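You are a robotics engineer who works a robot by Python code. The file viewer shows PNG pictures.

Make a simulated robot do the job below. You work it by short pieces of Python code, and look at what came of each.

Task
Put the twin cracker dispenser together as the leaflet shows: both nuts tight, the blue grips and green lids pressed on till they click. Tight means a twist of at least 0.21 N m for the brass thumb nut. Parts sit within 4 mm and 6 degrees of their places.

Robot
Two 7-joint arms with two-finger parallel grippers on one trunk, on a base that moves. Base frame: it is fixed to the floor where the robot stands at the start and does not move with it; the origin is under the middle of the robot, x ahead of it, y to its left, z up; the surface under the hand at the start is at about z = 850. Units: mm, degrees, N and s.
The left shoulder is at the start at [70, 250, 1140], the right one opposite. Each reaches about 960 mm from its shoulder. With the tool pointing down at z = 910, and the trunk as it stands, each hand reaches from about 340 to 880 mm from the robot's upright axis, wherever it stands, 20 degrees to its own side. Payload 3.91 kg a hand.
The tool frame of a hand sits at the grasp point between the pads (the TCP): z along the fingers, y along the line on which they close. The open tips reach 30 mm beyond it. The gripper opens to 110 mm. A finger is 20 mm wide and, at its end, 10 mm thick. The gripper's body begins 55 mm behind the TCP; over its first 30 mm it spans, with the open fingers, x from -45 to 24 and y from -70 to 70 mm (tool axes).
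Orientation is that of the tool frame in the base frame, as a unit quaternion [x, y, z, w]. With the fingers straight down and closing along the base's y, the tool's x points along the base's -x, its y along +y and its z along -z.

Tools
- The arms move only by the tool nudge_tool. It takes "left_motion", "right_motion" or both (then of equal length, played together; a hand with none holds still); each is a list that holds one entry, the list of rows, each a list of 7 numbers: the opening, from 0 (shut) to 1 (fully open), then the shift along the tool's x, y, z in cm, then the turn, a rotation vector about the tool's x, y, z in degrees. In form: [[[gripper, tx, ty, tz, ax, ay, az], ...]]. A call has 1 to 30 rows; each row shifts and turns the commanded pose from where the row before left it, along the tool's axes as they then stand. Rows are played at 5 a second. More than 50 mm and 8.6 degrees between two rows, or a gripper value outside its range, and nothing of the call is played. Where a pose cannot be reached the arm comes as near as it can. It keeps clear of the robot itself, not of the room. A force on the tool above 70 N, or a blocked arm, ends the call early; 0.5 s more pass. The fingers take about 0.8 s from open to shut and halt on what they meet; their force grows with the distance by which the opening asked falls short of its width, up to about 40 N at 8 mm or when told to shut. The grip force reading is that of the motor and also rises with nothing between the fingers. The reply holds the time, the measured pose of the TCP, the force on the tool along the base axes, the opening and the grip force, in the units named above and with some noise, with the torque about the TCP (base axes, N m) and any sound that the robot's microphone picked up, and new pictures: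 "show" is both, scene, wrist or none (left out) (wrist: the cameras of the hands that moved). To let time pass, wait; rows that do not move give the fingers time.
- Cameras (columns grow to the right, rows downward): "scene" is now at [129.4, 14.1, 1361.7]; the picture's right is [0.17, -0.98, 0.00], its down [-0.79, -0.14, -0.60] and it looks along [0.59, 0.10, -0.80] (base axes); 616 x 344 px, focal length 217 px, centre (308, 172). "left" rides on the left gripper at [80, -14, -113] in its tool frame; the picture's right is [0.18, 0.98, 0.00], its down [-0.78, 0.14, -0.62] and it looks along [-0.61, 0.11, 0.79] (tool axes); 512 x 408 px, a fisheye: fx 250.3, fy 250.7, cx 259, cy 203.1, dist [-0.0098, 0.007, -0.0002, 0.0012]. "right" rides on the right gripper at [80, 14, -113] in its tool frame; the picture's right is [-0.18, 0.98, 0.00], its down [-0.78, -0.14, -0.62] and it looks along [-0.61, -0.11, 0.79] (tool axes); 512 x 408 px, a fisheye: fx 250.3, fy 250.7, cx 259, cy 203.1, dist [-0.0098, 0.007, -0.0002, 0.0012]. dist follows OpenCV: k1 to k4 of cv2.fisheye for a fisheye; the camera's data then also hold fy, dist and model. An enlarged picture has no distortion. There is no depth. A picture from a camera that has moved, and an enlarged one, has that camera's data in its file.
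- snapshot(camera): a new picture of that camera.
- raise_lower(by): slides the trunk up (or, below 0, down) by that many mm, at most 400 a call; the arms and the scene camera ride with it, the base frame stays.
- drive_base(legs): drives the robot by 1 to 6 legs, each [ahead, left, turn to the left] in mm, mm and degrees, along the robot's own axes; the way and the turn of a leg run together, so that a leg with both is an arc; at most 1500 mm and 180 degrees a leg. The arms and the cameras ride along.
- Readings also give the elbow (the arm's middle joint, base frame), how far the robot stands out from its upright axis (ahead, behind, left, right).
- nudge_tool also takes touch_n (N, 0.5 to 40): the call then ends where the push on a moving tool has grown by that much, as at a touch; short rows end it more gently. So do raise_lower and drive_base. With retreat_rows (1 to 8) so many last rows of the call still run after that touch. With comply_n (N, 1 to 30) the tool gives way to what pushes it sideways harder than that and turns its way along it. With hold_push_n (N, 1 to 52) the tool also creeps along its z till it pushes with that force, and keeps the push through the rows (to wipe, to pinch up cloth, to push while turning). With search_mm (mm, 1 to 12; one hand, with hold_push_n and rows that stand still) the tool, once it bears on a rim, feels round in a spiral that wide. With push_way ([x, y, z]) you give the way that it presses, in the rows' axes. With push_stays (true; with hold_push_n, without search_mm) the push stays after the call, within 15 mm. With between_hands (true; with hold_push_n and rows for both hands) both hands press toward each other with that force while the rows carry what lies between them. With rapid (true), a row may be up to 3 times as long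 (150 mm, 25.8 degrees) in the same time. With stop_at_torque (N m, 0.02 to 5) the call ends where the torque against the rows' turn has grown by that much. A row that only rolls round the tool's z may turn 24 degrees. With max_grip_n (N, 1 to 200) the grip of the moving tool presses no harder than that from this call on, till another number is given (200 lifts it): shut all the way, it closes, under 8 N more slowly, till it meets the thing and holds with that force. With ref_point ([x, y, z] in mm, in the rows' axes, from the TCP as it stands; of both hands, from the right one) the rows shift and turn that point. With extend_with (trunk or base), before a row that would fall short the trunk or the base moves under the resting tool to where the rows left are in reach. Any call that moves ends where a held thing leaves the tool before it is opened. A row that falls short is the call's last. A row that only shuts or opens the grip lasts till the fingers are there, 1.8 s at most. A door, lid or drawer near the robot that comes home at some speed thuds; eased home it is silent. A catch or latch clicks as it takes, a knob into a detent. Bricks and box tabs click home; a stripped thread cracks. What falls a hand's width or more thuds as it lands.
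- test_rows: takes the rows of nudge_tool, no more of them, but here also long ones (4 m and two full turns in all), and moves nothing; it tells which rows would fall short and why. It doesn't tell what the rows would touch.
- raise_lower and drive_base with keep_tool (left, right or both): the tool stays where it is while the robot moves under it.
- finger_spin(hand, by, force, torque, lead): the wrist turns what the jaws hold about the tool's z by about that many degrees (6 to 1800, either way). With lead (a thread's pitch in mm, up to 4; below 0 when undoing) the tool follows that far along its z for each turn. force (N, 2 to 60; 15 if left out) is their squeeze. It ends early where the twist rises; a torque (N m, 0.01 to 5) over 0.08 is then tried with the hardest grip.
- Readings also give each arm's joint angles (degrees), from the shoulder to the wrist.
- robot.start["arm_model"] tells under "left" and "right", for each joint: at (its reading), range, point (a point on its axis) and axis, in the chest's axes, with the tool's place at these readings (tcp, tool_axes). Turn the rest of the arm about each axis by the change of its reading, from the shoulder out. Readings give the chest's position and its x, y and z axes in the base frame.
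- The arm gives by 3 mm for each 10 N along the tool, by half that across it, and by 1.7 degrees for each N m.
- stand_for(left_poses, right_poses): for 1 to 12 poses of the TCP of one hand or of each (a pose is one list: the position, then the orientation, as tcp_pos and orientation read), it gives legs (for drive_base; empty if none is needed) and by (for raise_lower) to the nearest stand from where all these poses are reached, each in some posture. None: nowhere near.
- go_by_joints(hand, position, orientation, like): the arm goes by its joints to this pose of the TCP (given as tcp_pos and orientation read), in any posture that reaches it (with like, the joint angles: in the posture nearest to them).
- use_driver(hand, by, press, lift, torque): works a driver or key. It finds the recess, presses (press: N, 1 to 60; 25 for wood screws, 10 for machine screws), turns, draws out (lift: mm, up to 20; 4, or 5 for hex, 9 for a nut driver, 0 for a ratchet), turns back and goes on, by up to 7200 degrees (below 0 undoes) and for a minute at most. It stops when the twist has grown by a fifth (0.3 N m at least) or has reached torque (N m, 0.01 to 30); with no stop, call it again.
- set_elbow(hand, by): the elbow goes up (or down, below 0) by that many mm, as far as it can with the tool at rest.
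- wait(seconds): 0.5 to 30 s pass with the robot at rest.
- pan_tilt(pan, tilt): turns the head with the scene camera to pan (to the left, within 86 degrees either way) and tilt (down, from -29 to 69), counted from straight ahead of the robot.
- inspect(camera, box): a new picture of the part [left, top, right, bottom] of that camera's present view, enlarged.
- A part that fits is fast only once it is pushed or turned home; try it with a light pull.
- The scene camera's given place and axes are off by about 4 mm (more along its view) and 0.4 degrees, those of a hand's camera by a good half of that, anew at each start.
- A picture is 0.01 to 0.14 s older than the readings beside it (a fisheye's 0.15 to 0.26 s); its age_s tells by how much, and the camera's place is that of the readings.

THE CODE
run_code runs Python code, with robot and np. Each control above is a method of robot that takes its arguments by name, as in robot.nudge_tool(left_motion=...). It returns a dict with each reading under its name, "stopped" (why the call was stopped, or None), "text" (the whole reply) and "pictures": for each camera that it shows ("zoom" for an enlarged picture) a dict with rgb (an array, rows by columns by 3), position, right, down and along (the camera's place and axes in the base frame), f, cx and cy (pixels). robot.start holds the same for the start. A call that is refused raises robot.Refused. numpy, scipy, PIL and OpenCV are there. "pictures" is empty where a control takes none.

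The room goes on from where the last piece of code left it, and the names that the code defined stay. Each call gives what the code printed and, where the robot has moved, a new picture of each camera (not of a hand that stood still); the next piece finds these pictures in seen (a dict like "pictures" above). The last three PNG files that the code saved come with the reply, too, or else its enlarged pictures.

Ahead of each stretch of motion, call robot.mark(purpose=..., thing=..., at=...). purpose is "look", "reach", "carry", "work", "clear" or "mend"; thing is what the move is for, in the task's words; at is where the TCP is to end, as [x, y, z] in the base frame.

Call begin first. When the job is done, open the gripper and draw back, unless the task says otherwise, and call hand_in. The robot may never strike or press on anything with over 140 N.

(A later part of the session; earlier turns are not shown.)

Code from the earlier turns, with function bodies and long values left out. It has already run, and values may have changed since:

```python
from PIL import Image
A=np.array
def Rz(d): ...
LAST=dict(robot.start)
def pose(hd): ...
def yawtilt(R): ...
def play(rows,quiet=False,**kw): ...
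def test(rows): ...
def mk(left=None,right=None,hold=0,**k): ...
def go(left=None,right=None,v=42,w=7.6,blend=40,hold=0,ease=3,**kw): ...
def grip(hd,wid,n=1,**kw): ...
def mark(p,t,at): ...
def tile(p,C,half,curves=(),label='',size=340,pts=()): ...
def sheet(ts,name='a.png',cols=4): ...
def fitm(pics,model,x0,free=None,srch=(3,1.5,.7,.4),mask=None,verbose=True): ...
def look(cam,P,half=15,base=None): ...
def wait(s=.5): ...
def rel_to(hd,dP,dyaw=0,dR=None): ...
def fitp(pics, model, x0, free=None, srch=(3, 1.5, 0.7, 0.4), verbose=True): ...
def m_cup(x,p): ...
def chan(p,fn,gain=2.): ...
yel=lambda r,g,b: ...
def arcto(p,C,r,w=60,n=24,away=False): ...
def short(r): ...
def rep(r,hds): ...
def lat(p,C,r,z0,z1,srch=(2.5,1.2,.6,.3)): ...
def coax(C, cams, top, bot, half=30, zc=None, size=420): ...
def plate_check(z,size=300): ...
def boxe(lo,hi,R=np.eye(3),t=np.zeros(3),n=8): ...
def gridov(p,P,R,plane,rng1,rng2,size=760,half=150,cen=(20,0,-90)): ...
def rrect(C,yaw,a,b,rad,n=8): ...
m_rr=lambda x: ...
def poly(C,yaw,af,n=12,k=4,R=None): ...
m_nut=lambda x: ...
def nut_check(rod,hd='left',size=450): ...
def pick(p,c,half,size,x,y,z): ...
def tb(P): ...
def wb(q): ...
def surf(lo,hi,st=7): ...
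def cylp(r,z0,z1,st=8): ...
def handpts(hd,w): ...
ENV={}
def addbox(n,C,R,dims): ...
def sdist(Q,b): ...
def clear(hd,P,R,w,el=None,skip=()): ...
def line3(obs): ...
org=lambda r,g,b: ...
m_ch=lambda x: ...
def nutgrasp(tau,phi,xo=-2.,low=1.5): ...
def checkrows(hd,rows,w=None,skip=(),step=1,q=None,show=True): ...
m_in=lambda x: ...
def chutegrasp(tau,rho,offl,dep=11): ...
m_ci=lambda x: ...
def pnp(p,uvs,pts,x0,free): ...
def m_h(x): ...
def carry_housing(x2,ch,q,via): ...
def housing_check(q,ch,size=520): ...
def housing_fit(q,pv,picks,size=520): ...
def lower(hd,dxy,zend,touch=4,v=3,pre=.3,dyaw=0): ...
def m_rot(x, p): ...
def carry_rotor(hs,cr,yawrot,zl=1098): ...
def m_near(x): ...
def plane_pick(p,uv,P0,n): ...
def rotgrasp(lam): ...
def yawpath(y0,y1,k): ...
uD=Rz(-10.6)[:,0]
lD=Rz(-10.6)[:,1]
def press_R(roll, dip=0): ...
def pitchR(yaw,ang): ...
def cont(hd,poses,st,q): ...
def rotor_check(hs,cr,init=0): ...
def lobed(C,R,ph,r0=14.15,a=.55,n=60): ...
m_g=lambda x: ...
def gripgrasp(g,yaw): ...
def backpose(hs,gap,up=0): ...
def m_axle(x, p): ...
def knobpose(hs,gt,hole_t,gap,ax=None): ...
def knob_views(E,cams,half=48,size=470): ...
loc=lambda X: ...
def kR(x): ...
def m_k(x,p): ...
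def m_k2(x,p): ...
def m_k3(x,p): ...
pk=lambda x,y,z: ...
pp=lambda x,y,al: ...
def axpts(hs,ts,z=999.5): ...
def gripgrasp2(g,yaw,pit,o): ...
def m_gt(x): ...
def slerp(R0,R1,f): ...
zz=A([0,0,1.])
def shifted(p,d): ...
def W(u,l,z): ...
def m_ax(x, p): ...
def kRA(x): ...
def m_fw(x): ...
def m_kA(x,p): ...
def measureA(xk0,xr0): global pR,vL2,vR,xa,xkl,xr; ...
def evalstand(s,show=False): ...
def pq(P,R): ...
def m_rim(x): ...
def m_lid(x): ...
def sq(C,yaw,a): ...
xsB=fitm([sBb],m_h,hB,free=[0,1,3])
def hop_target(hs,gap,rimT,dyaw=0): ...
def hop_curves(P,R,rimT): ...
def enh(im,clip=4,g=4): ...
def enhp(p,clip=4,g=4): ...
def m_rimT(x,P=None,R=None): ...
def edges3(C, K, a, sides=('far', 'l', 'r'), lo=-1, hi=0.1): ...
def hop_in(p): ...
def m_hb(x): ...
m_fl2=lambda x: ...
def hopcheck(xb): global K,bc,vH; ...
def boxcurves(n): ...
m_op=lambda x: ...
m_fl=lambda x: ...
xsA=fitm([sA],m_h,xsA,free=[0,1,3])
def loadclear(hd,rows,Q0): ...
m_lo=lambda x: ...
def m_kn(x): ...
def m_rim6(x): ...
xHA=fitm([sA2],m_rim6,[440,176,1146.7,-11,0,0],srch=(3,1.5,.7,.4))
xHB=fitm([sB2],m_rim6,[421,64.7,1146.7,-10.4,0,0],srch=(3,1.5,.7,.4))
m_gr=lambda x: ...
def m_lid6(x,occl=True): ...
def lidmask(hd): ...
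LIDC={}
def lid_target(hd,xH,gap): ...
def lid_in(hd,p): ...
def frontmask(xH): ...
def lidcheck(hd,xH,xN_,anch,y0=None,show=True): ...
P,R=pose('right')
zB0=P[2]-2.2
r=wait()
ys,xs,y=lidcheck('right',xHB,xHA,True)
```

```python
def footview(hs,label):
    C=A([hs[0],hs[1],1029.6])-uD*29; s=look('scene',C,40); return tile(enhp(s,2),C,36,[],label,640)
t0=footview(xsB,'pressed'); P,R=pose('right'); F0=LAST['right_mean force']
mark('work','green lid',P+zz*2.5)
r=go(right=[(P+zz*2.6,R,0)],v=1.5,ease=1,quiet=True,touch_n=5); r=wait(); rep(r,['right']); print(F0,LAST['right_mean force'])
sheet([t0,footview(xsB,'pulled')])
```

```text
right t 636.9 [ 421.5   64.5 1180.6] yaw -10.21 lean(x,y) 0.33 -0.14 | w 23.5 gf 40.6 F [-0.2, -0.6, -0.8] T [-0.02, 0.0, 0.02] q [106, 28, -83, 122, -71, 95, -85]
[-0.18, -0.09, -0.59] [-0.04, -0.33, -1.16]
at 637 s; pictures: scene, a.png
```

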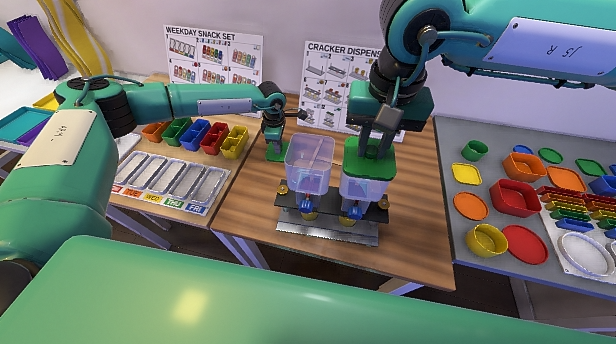

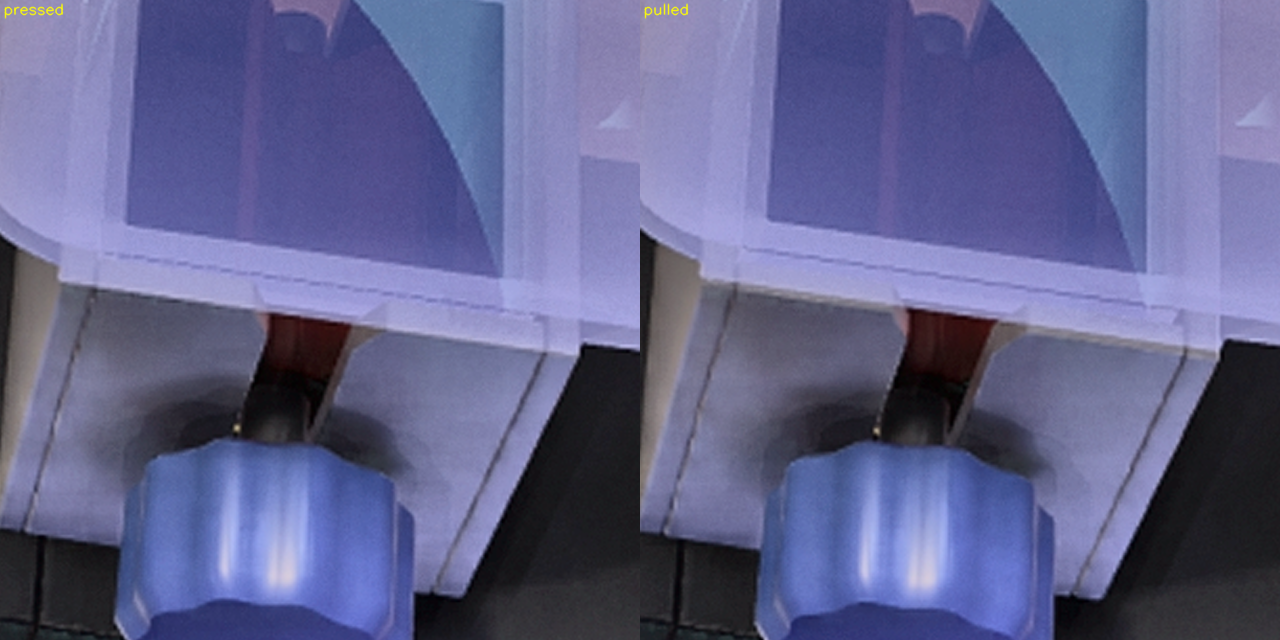

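```python
P,R=pose('right'); mark('work','green lid',P-zz*3)
r=go(right=[(P-zz*7,R,0)],v=1.8,ease=1,touch_n=10); r=wait(); rep(r,['right']); print(LAST['right_mean force'])
t1=footview(xsB,'home'); sh=look('scene',A([421,64,1150.]),74); ysB=fitm([sh],m_lid6,ys,srch=(2,1,.5))
sheet([t1,tile(sh,A([421,64,1150.]),70,[m_lid6(ysB)[0]],'lid',640)])
```

```text
right t 638.7 [ 422.6   66.2 1177.5] yaw -10.21 lean(x,y) 0.33 -0.14 | w 23.5 gf 39.9 F [-0.5, -0.3, -0.5] T [-0.03, -0.01, 0.0] q [105, 28, -83, 122, -72, 95, -85]
  >> stopped in row 5 (right hand): the force on the tool changed by as much as was asked; the commanded pose now lies on the row's line, as far along as the tool got ["stopped in row 5 (right hand): the force on the tool changed by as much as was asked; the commanded pose now lies on the row's line, as far along as the tool got"]
right t 639.2 [ 422.6   66.2 1177.5] yaw -10.21 lean(x,y) 0.33 -0.14 | w 23.5 gf 40.2 F [0.5, -0.4, -0.7] T [0.02, -0.07, 0.0] q [105, 28, -83, 122, -72, 95, -85]
[-0.03, -0.07, -0.83]
fit [ 422.63   64.89 1146.3    -9.98   -0.07   -0.15] med err 0.02
at 639 s; pictures: scene, a.png
```

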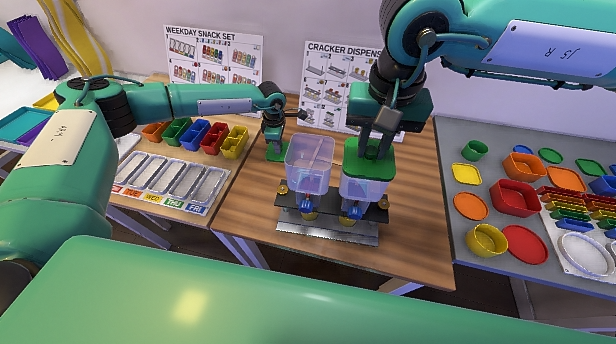

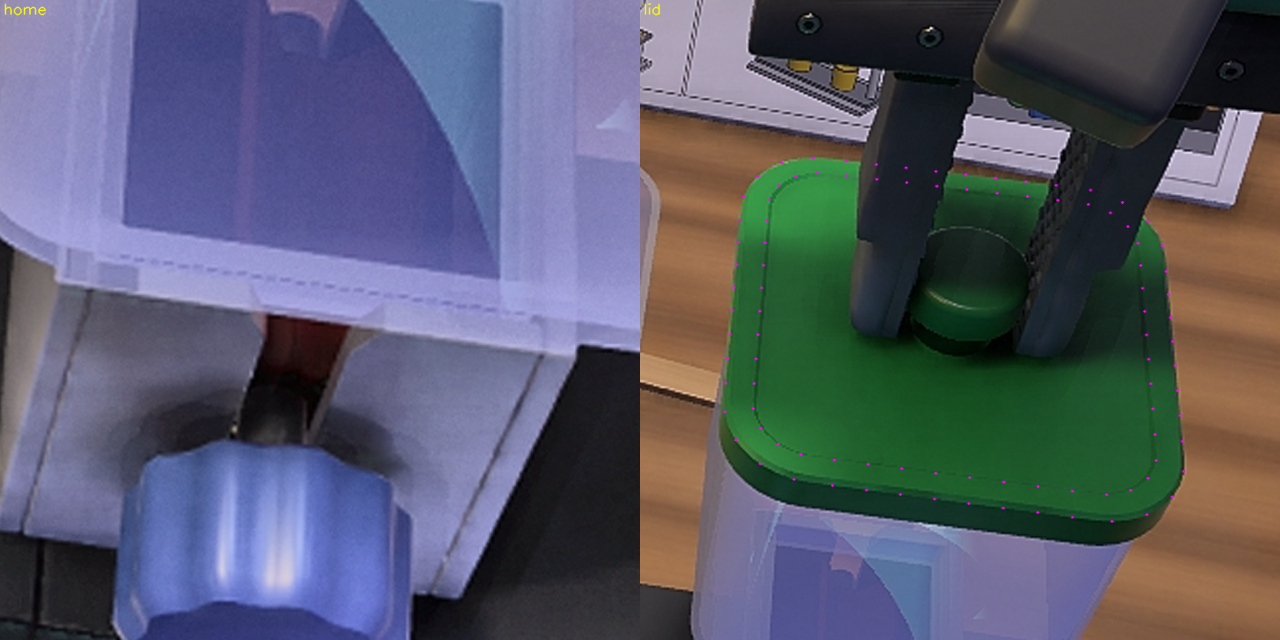

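```python
addbox('hopB',[422,64.7,1089],Rz(-10.2),[96,96,118]); addbox('knobLB',[422,64.7,1157],Rz(-10.2),[26,26,20])
for n in('lidL','lidLk'): ENV.pop(n,None)
sA2=look('scene',A([440,176,1115.]),90); xHA=fitm([sA2],m_rim6,xHA,srch=(1.5,.7,.4))
Pl,Rl=pose('left'); Pr,Rr=pose('right')
c,K,ct,Kt=LIDC['left']; RLA=Rz(xHA[3])@Kt.T; TLA=A([xHA[0],xHA[1],1146.5+13+8])-RLA@ct; print(TLA,yawtilt(RLA))
END_R=A([430,-175,1190.])
mark('clear','green lid',END_R)
r=grip('right',50,1,quiet=True)
rows=mk(left=[(Pl+zz*60,Rl,0,40),(A([600,240,1218.]),RLA,0,70),(TLA+zz*15,RLA,0,20),(TLA,RLA,0)],right=[(Pr+zz*48,Rr,.45,18),(A([425,-60,1228.]),Rr,.6,40),(END_R,Rr,.8)],v=40)
t=test(rows); print(t,len(rows['left']))
print(loadclear('left',rows['left'],surf([-48,-48,32],[48,48,42],6))); o=checkrows('left',rows['left'],w=26); o=checkrows('right',rows['right']); print([x[0] for x in o])
```

```text
fit [ 438.81  175.7  1146.72  -10.95    0.08   -0.07] med err 0.02
[ 439.98  176.95 1200.41] yaw 79.36 lean(x,y) -0.09 -0.07
every row is in reach 16
[(109.2, 'leaf'), (114.7, 'leaf'), (135.1, 'dbase'), (128.2, 'disp'), (116.6, 'disp'), (106.9, 'hopA'), (93.4, 'hopA'), (80.0, 'hopA'), (65.3, 'hopA'), (44.8, 'hopA'), (30.0, 'hopA'), (28.3, 'hopA'), (27.7, 'hopA'), (27.2, 'hopA'), (22.2, 'hopA'), (11.8, 'hopA')]
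min clearance [(23.9, 15, ('finger', 'hopA'), 0.2), (24.2, 0, ('finger', 'table'), 0.1), (34.3, 14, ('finger', 'hopA'), 0.0), (39.2, 13, ('finger', 'hopA'), 0.0)] ik 0.2
min clearance [(6.0, 0, ('finger', 'hopB'), 0.1), (10.7, 1, ('finger', 'knobLB'), 0.3), (24.1, 2, ('finger', 'knobLB'), 0.0), (28.8, 3, ('finger', 'knobLB'), 0.0)] ik 0.3
[6.0, 10.7, 24.1, 28.8, 29.2, 30.9, 41.1, 50.2, 56.0, 65.1, 76.5, 89.9, 105.0, 118.8, 128.3, 133.1]
at 640 s; pictures: scene, right, 1194_zoom.png
```

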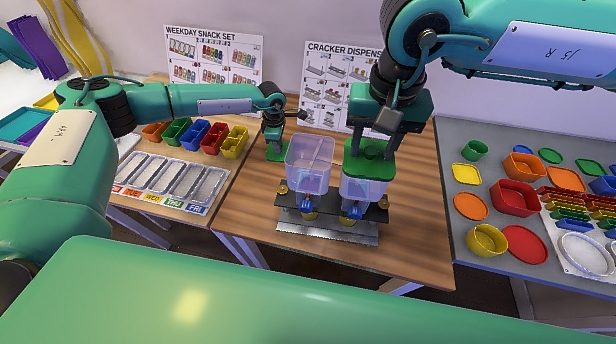

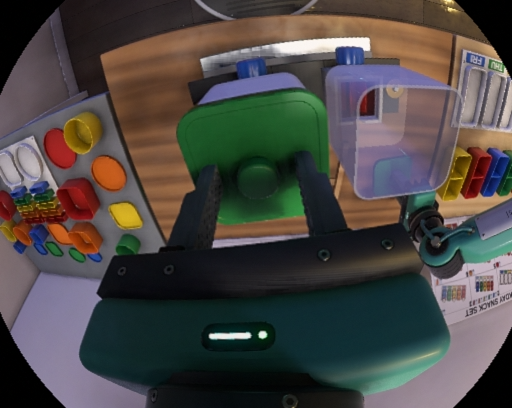

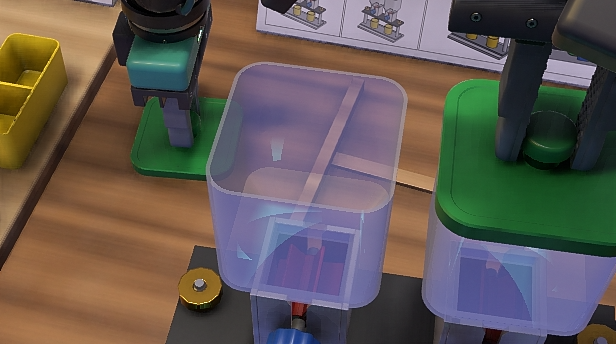

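```python
mark('carry','green lid',TLA-zz*20)
r=play(rows); r=wait(); rep(r,['left','right'])
ys,xs,y=lidcheck('left',xHA,xHB,False)
ia=np.array(Image.open('a.png'))
C_=A([xHA[0],xHA[1],1150.]); vr=look('right',C_,75); vlB=look('left',A([422.6,65,1147.]),70)
Image.fromarray(np.vstack([ia,np.hstack([tile(vr,C_,70,[m_lid6(ys)[0],m_rim6(xHA)[0]],'right',750),tile(vlB,A([422.6,65,1147.]),64,[m_lid6(ysB)[0]],'left',750)])])).save('a.png')
```

```text
left t 644.1 [ 442.3  174.4 1201.7] yaw 79.45 lean(x,y) -0.06 0.25 | w 23.7 gf 40.3 F [0.3, 0.0, -0.1] T [0.0, 0.02, 0.02] q [111, 29, -86, 121, -67, 93, 3]
right t 644.1 [ 430.9 -176.  1191.9] yaw -10.10 lean(x,y) 0.31 -0.37 | w 87.7 gf 0.1 F [-0.5, 0.2, -0.1] T [-0.03, 0.02, 0.01] q [102, 62, -79, 121, -74, 105, -119]
left t 644.6 [ 442.5  174.2 1201.9] yaw 79.45 lean(x,y) -0.06 0.25 | w 23.7 gf 39.8 F [-0.3, 0.6, -1.6] T [-0.03, 0.01, 0.0] q [111, 29, -86, 121, -67, 93, 3]
right t 644.6 [ 431.  -176.1 1191.8] yaw -10.10 lean(x,y) 0.32 -0.26 | w 87.7 gf 0.1 F [-0.9, -0.5, -0.7] T [-0.04, -0.02, 0.05] q [102, 62, -79, 121, -74, 105, -119]
scene: lid [ 442.81  173.03 1164.82  -10.83] rim [ 438.74  175.75 1146.72  -10.95] off [ 4.07 -2.73]  vs earlier rim [ 4.   -2.68] dyaw 0.12
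hand: lid [ 441.17  172.53 1166.91  -10.95    0.13   -1.19]
at 645 s; pictures: scene, right, left, a.png
```

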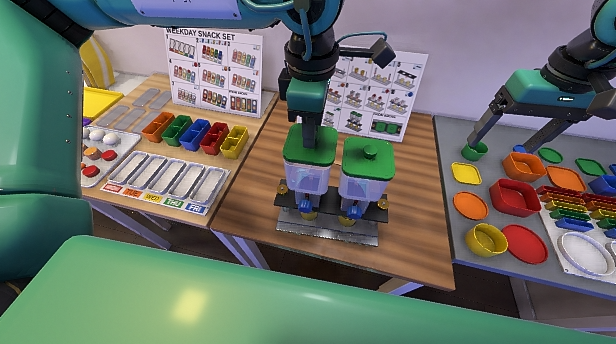

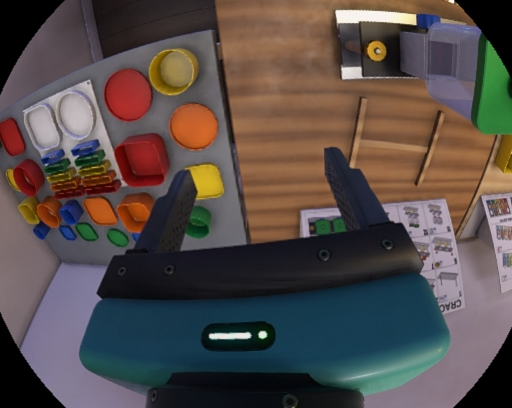

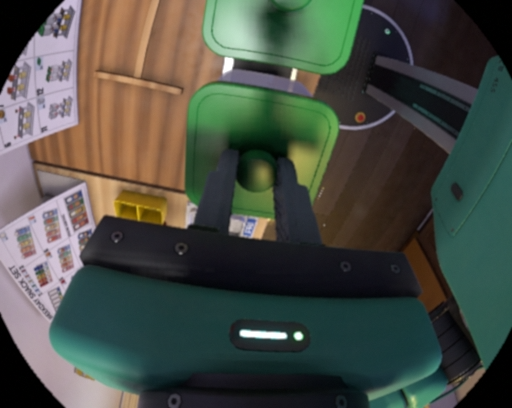

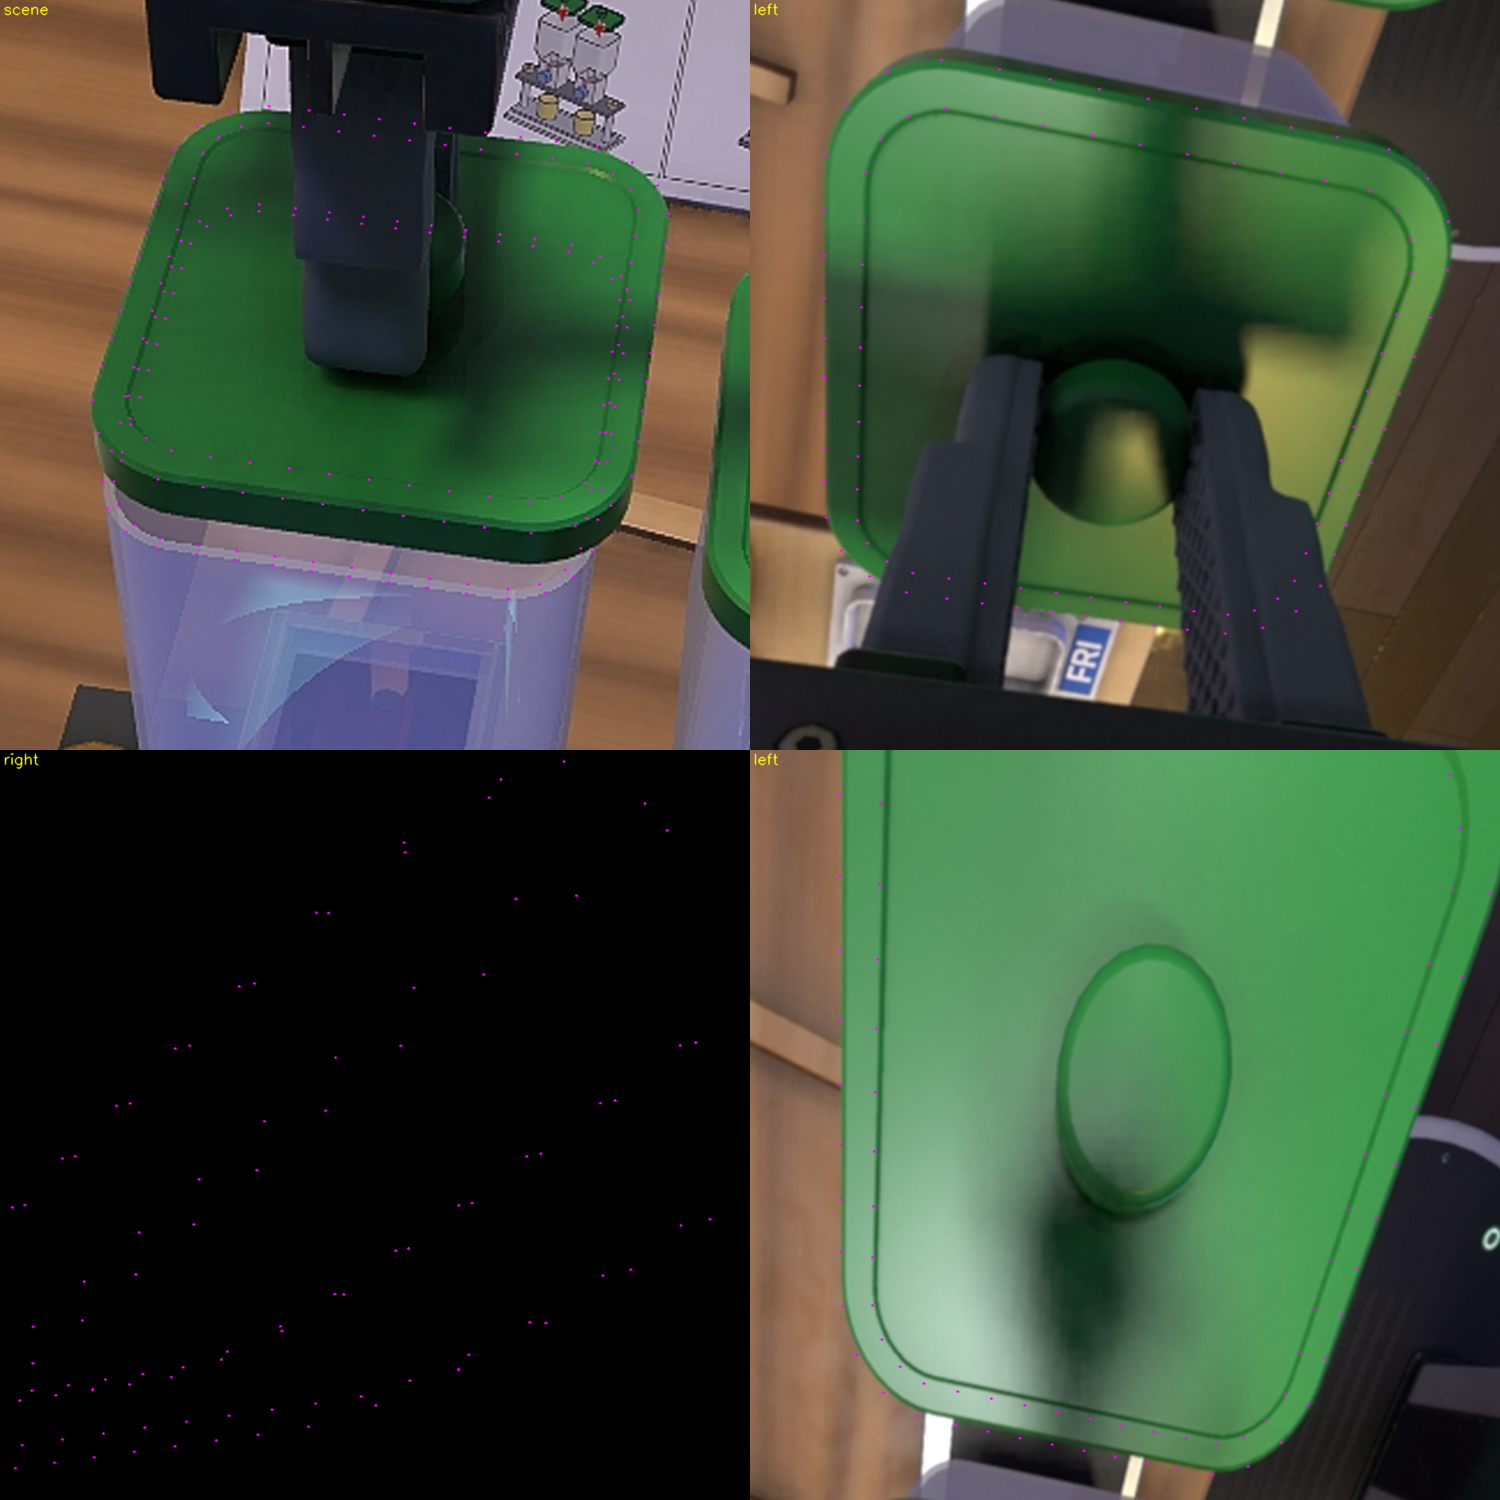

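```python
def lidcheck2(show=True):
    CA=A([xHA[0],xHA[1],1150.]); CB=A([422.6,65,1147.])
    sh=look('scene',CA,74); sb=look('scene',CB,74); vh=look('left',CA,76); vb=look('left',CB+lD*25,62)
    c,K=lid_in('left',vh); yw=np.degrees(np.arctan2(K[1,0],K[0,0]))
    y=fitm([vh],m_lid6,np.r_[c,yw,0,0],free=[0,1,2,3],srch=(1.2,.7,.4),mask=lidmask('left'),verbose=False); y6=fitm([vh],m_lid6,y,srch=(.6,.4),mask=lidmask('left'),verbose=False)
    ys=fitm([sh],m_lid6,y,srch=(3,1.5,.7,.4),verbose=False); yb=fitm([sb],m_lid6,ysB,srch=(1.5,.7,.4),verbose=False)
    c2,_=lid_in('left',vb); ybl=fitm([vb],m_lid6,np.r_[yb[:4],0,0],free=[0,1,2,3],srch=(3,1.5,.7,.4),verbose=False)
    print('pred',c,round(yw,2),'hand',y6); print('scene A',ys,'scene B',yb,'hand B',ybl)
    dAB=xHA[:3]-xHB[:3]
    print('off scene',ys[:3]-yb[:3]-dAB,' off hand',c2+(y[:3]-c)-ybl[:3]-Rz(ybl[3]-yb[3])@dAB,'dyaw',round(ys[3]-xHA[3],2),round(y[3]-(ybl[3]-yb[3])-xHA[3],2))
    if show: sheet([tile(sh,CA,70,[m_lid6(ys)[0]],'scene',600),tile(vh,CA,70,[m_lid6(y6)[0]],'left',600),tile(vb,CB+lD*25,60,[m_lid6(ybl)[0]],'left B',600)])
    return ys,yb,y,ybl
ys,yb,y,ybl=lidcheck2()
```

```text
pred [ 441.21  172.52 1167.04] -10.8 hand [ 441.17  172.51 1166.92  -10.93    0.09   -1.05]
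scene A [ 441.93  173.11 1165.4   -10.71    0.17   -0.29] scene B [ 422.44   64.78 1146.45  -10.05   -0.05   -0.15] hand B [ 421.39   63.91 1145.39  -10.98    0.      0.  ]
off scene [ 1.83 -2.92 18.66]  off hand [ 0.39 -2.35 21.15] dyaw 0.24 1.2
at 645 s; pictures: a.png
```

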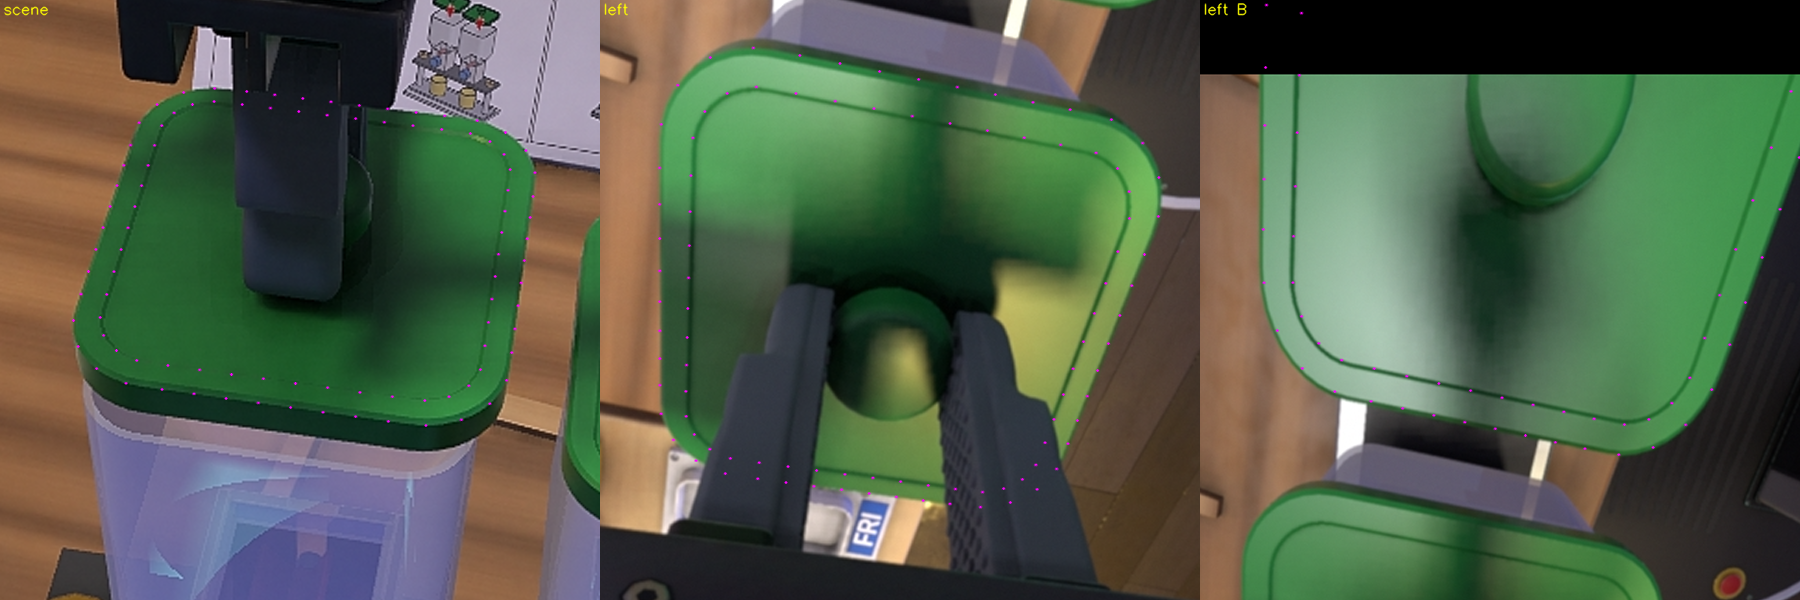

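```python
P,R=pose('left')
r=go(left=[(P+A([-2.0,2.7,-10.]),Rz(-.15)@R,0)],v=5,ease=1,quiet=True); r=wait(); rep(r,['left'])
ys,yb,y,ybl=lidcheck2()
```

```text
left t 645.9 [ 438.3  177.9 1190.1] yaw 79.45 lean(x,y) -0.06 0.25 | w 23.7 gf 39.7 F [-0.6, 0.2, 1.0] T [0.0, 0.06, 0.01] q [110, 30, -86, 122, -68, 92, 4]
pred [ 438.12  177.06 1157.62] -10.74 hand [ 438.08  177.06 1157.53  -10.85    0.35   -0.82]
scene A [ 440.18  176.11 1156.76  -11.45   -1.45   -3.21] scene B [ 422.44   64.79 1146.46  -10.05   -0.05   -0.16] hand B [ 421.56   64.64 1146.63  -10.59    0.      0.  ]
off scene [ 0.08  0.07 10.01]  off hand [-2.15  1.31 10.51] dyaw -0.5 0.81
at 646 s; pictures: scene, left, a.png
```

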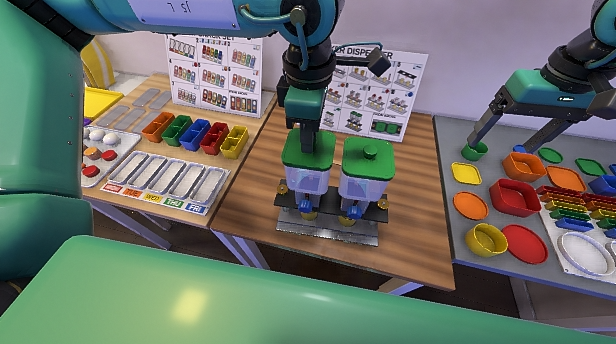

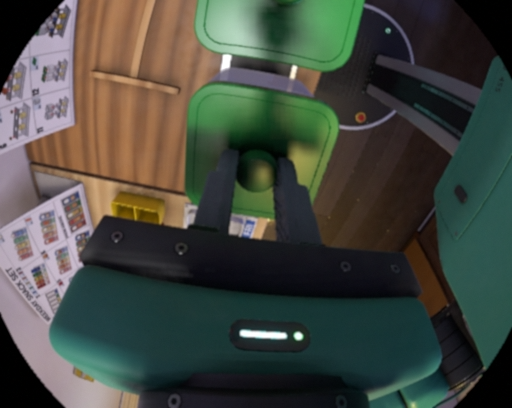

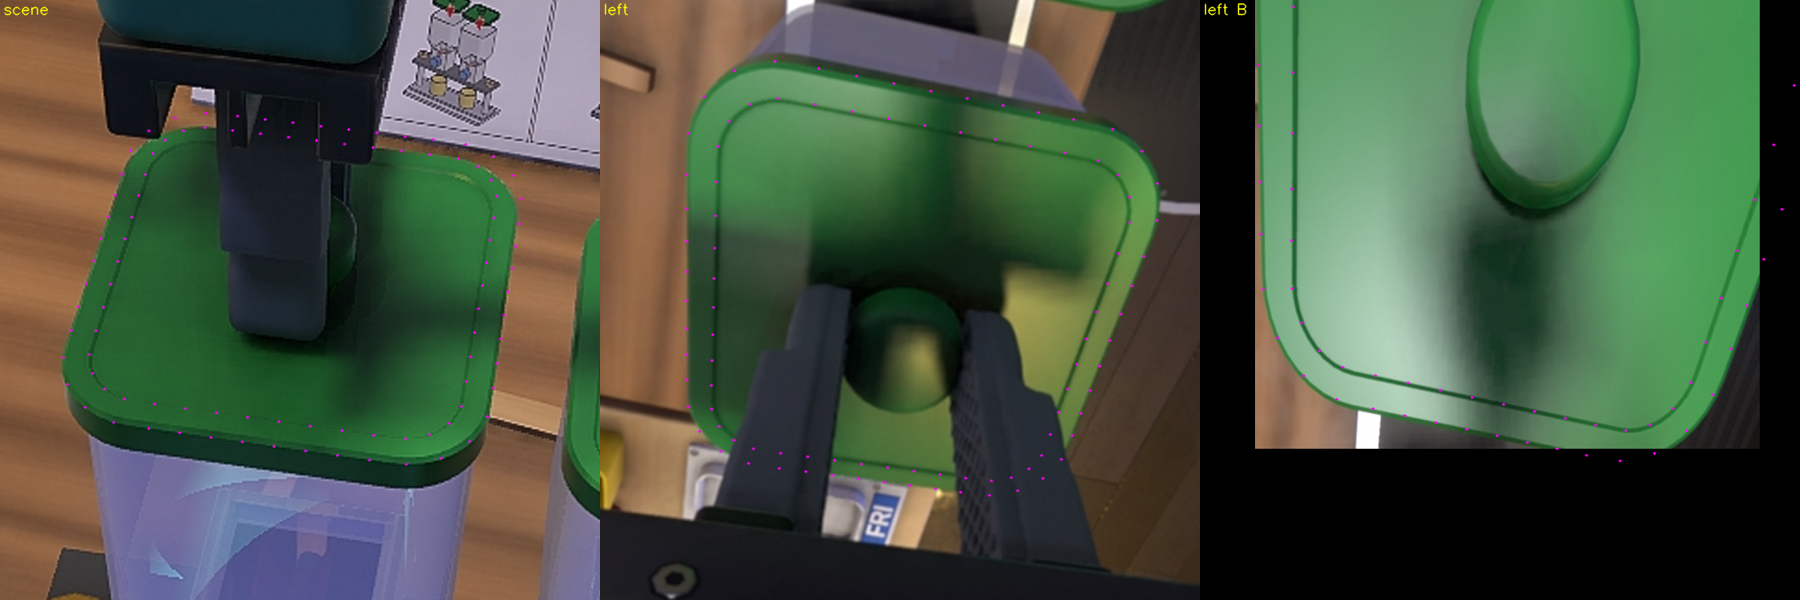

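```python
CA=A([xHA[0],xHA[1],1150.]); sh=look('scene',CA,74)
for x0 in ([439.2,176.6,1155.2],[438.5,177,1156]):
    ys=fitm([sh],m_lid6,np.r_[x0,-10.8,.17,-.29],free=[0,1,2,3],srch=(2,1.2,.7,.4)); ys6=fitm([sh],m_lid6,ys,srch=(.7,.4))
    print('off',ys[:3]-yb[:3]-(xHA[:3]-xHB[:3]),'raw',ys[:3]-xHA[:3])
sheet([tile(sh,CA,66,[m_lid6(ys)[0]],'scene',900)])
```

```text
fit [ 439.56  176.42 1155.14  -10.7     0.17   -0.29] med err 0.03
fit [ 439.53  176.42 1155.17  -10.71    0.15   -0.28] med err 0.03
off [-0.55  0.39  8.39] raw [0.75 0.72 8.43]
fit [ 439.55  176.42 1155.14  -10.7     0.17   -0.29] med err 0.03
fit [ 439.53  176.42 1155.17  -10.71    0.15   -0.28] med err 0.03
off [-0.55  0.39  8.39] raw [0.75 0.72 8.43]
at 646 s; pictures: a.png
```

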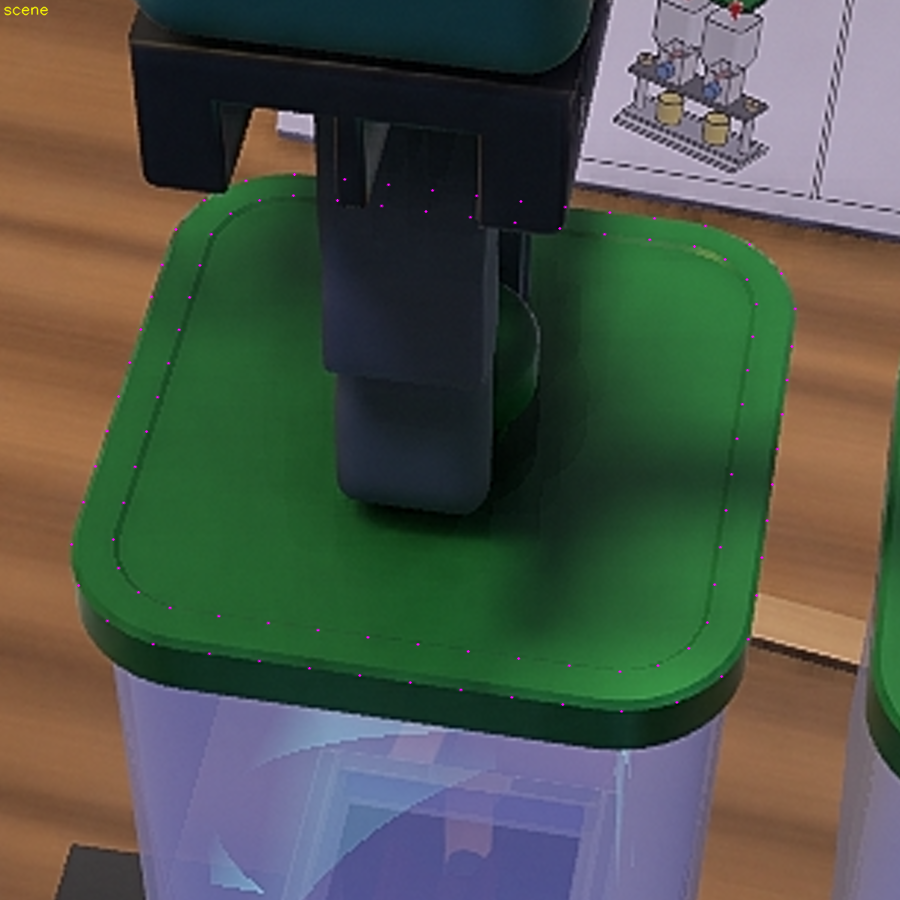

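```python
P,R=pose('left'); zA=P[2]-8.6
mark('work','green lid',[P[0]+.5,P[1]-.6,zA])
r=lower('left',[.5,-.6],zA-4,touch=7,v=1.8); r=wait(); rep(r,['left']); print('down',P[2]-pose('left')[0][2],LAST['left_mean force'])
sh=look('scene',CA,74); ysA=fitm([sh],m_lid6,np.r_[440.1,175.9,1146.6,ys[3:]],free=[0,1,2,3],srch=(2,1.2,.7,.4)); ysA=fitm([sh],m_lid6,ysA,srch=(.7,.4))
tA0=footview(xsA,'pressed'); sheet([tile(sh,CA,66,[m_lid6(ysA)[0]],'scene',640),tA0])
```

```text
left t 648.6 [ 439.1  176.4 1180. ] yaw 79.45 lean(x,y) -0.06 0.25 | w 23.7 gf 40.1 F [-0.2, -0.1, -1.0] T [0.01, -0.02, 0.03] q [110, 29, -87, 122, -69, 92, 4]
  >> stopped in row 10 (left hand): the force on the tool changed by as much as was asked; the commanded pose now lies on the row's line, as far along as the tool got ['heard: snap', "stopped in row 10 (left hand): the force on the tool changed by as much as was asked; the commanded pose now lies on the row's line, as far along as the tool got"]
left t 649.2 [ 439.2  176.4 1180. ] yaw 79.45 lean(x,y) -0.06 0.25 | w 23.7 gf 40.2 F [0.0, 0.2, -1.0] T [0.0, 0.02, -0.03] q [110, 29, -87, 122, -69, 92, 4]
down 10.099999999999909 [0.38, 0.2, -0.41]
fit [ 440.57  175.2  1145.96  -10.68    0.17   -0.29] med err 0.03
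fit [ 440.47  175.21 1146.07  -10.69    0.09   -0.22] med err 0.03
at 649 s; pictures: scene, left, a.png
```

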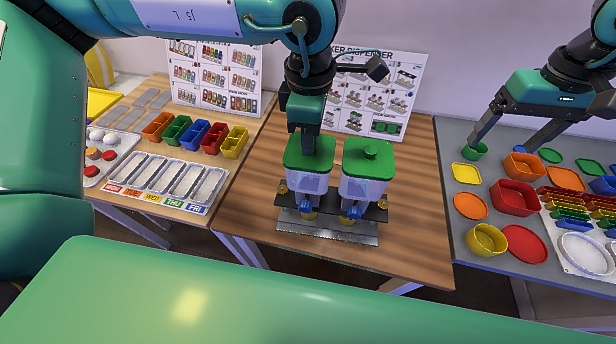

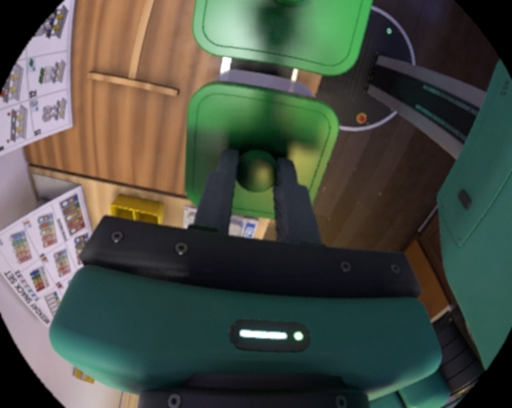

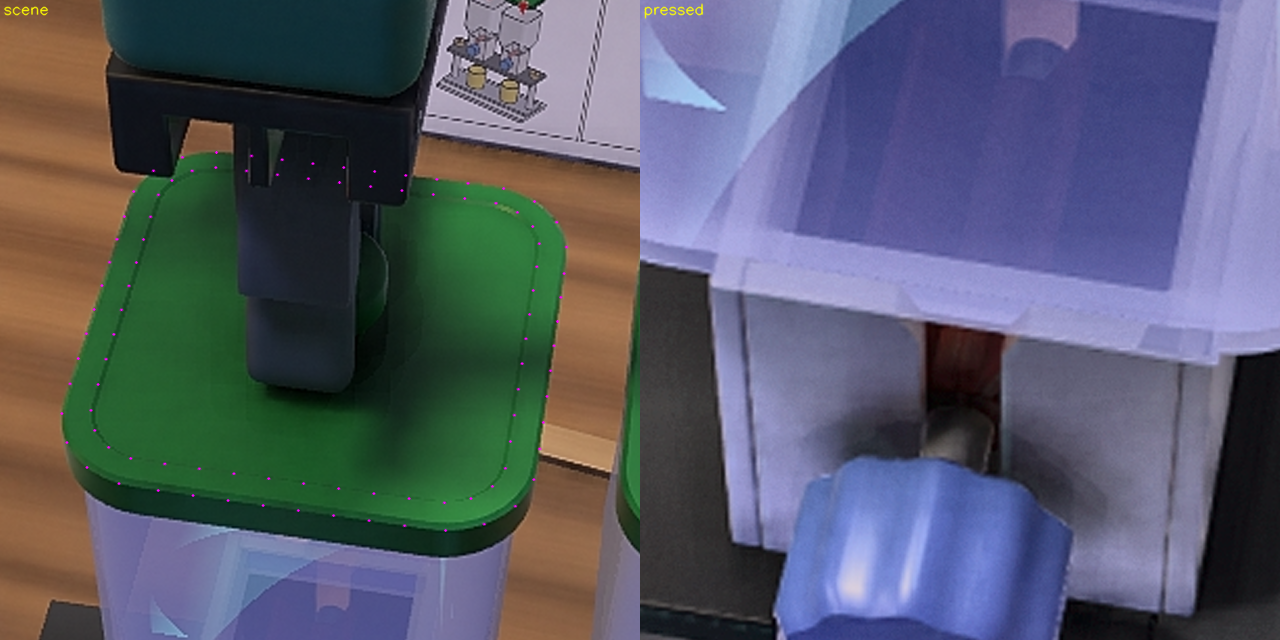

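```python
P,R=pose('left'); F0=LAST['left_mean force']
mark('work','green lid',P+zz*2.5)
r=go(left=[(P+zz*2.8,R,0)],v=1.5,ease=1,quiet=True,touch_n=5); r=wait(); rep(r,['left']); print(F0,LAST['left_mean force'])
tA1=footview(xsA,'pulled'); sheet([tA0,tA1])
```

```text
left t 650.6 [ 439.1  177.3 1182.5] yaw 79.45 lean(x,y) -0.06 0.25 | w 23.7 gf 40.3 F [0.4, -0.3, -0.4] T [0.0, -0.05, 0.02] q [110, 29, -87, 122, -69, 92, 4]
[0.38, 0.2, -0.41] [-0.09, -0.2, -1.24]
at 651 s; pictures: scene, a.png
```

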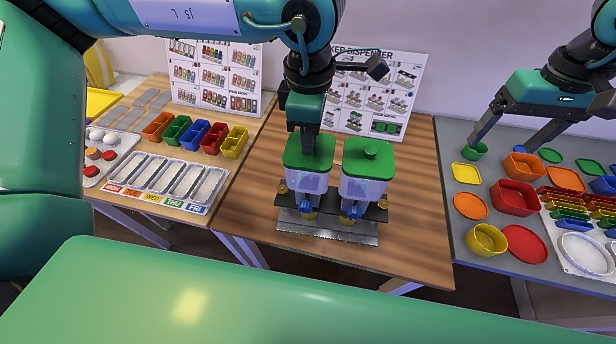

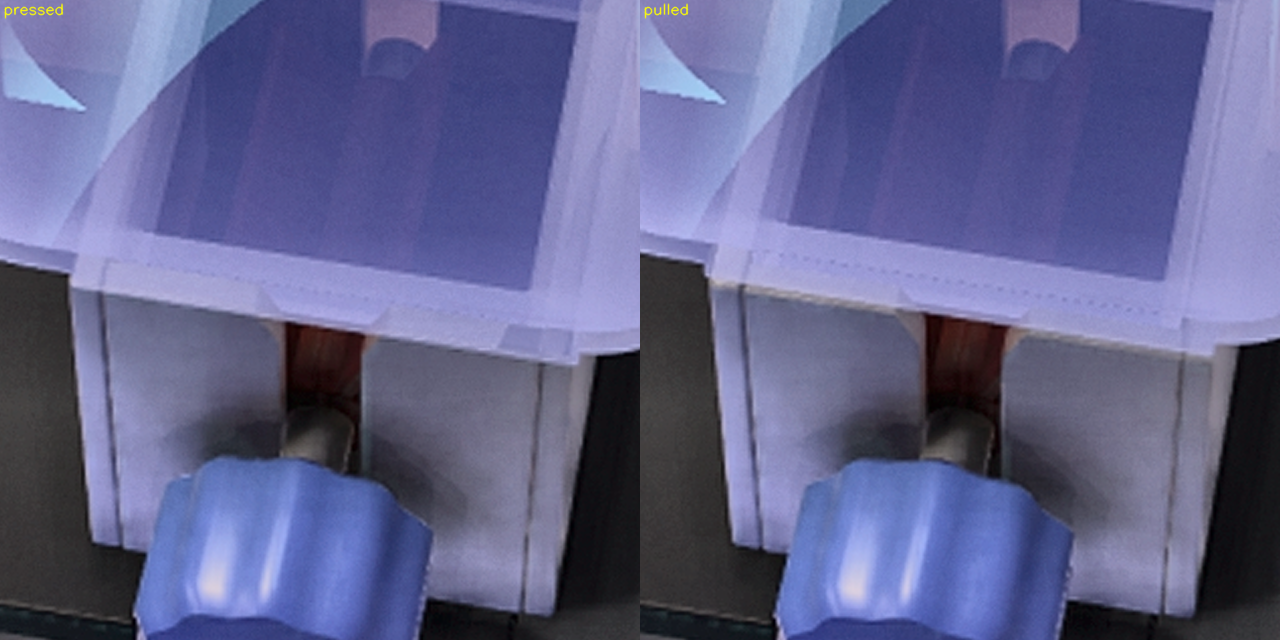

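```python
P,R=pose('left'); mark('work','green lid',P-zz*3)
r=go(left=[(P-zz*7,R,0)],v=1.8,ease=1,touch_n=10); P1,R=pose('left'); assert P[2]-P1[2]>1.5
addbox('hopA',[440,175.5,1089],Rz(-10.8),[96,96,118]); addbox('knobLA',[440,175.5,1157],Rz(-10.8),[26,26,20])
END_L=A([490,400,1215.]); mark('clear','green lid',END_L)
r=grip('left',50,1,quiet=True); P1,R=pose('left')
rows=mk(left=[(P1+zz*50,R,.45,18),(END_L,R,.8)],v=34); t=test(rows); o=checkrows('left',rows['left']); print(t,[x[0] for x in o]); assert 'every row' in t
r=play(rows); r=wait(1.0); rep(r,['left','right'])
```

```text
left t 652.2 [ 439.7  176.9 1181.1] yaw 79.45 lean(x,y) -0.06 0.25 | w 23.7 gf 40.2 F [1.1, 0.2, -0.4] T [-0.06, -0.01, 0.01] q [109, 29, -87, 122, -69, 92, 4]
  >> stopped in row 5 (left hand): the force on the tool changed by as much as was asked; the commanded pose now lies on the row's line, as far along as the tool got ["stopped in row 5 (left hand): the force on the tool changed by as much as was asked; the commanded pose now lies on the row's line, as far along as the tool got"]
Traceback (most recent call last):
  File "code206", line 3, in <module>
    r=go(left=[(P-zz*7,R,0)],v=1.8,ease=1,touch_n=10); P1,R=pose('left'); assert P[2]-P1[2]>1.5
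                                                                                 ^^^^^^^^^^^^^^
AssertionError
at 652 s; pictures: scene
```

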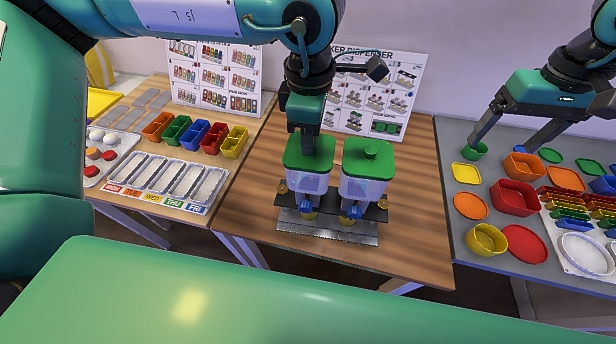

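```python
sh=look('scene',CA,74); ysA2=fitm([sh],m_lid6,ysA,free=[0,1,2,3],srch=(2,1.2,.7,.4)); ysA2=fitm([sh],m_lid6,ysA2,srch=(.7,.4)); print(ysA)
sheet([tA0,footview(xsA,'now'),tile(sh,CA,66,[m_lid6(ysA2)[0]],'scene',640)])
```

```text
fit [ 440.19  175.55 1146.07  -10.65    0.09   -0.22] med err 0.03
fit [ 440.2   175.55 1146.06  -10.65    0.08   -0.23] med err 0.03
[ 440.47  175.21 1146.07  -10.69    0.09   -0.22]
at 652 s; pictures: a.png
```

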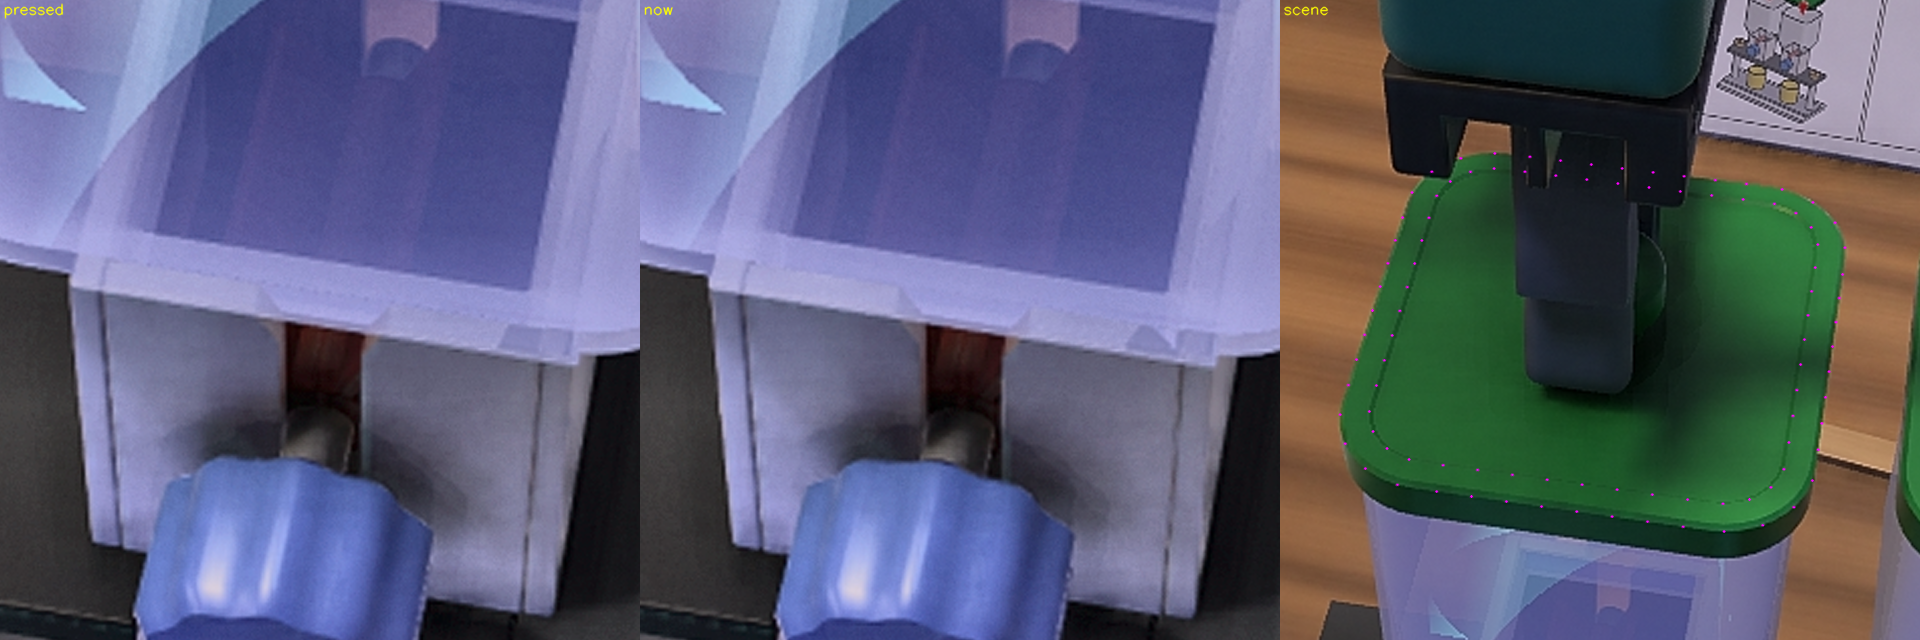

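```python
addbox('hopA',[440,175.5,1089],Rz(-10.8),[96,96,118]); addbox('knobLA',[440,175.5,1157],Rz(-10.8),[26,26,20])
END_L=A([490,400,1215.]); mark('clear','green lid',END_L)
r=grip('left',50,1,quiet=True); P1,R=pose('left')
rows=mk(left=[(P1+zz*50,R,.45,18),(END_L,R,.8)],v=34); t=test(rows); o=checkrows('left',rows['left']); print(t,[x[0] for x in o]); assert 'every row' in t
r=play(rows); r=wait(1.0); rep(r,['left','right'])
Cd=A([431,120,1000.]); sD=look('scene',Cd,190); rD=look('right',Cd,180)
sheet([tile(sD,Cd,190,[],'scene',900),tile(rD,Cd,200,[],'right',900)])
```

```text
min clearance [(10.0, 0, ('finger', 'knobLA'), 0.2), (18.0, 1, ('finger', 'knobLA'), 0.0), (34.7, 2, ('finger', 'knobLA'), 0.0), (45.2, 3, ('finger', 'knobLA'), 0.0)] ik 0.2
every row is in reach [10.0, 18.0, 34.7, 45.2, 53.7, 72.3, 97.5, 125.4, 150.3, 167.2, 175.7]
left t 656.5 [ 492.2  398.5 1213.7] yaw 79.45 lean(x,y) -0.32 0.03 | w 87.5 gf 0.1 F [0.1, 0.0, 0.0] T [-0.04, 0.03, 0.0] q [109, 64, -81, 126, -68, 105, -24]
left t 657.5 [ 492.3  398.4 1214. ] yaw 79.45 lean(x,y) -0.32 0.03 | w 87.5 gf 0.1 F [-0.2, 0.2, 0.1] T [0.0, 0.01, 0.0] q [109, 64, -81, 126, -68, 105, -24]
right t 657.5 [ 429.3 -174.9 1192.2] yaw -10.10 lean(x,y) 0.31 -0.37 | w 87.7 gf 0.0 F [0.3, -0.3, 0.4] T [-0.02, 0.0, 0.03] q [102, 62, -80, 121, -74, 105, -119]
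at 657 s; pictures: scene, left, a.png
```

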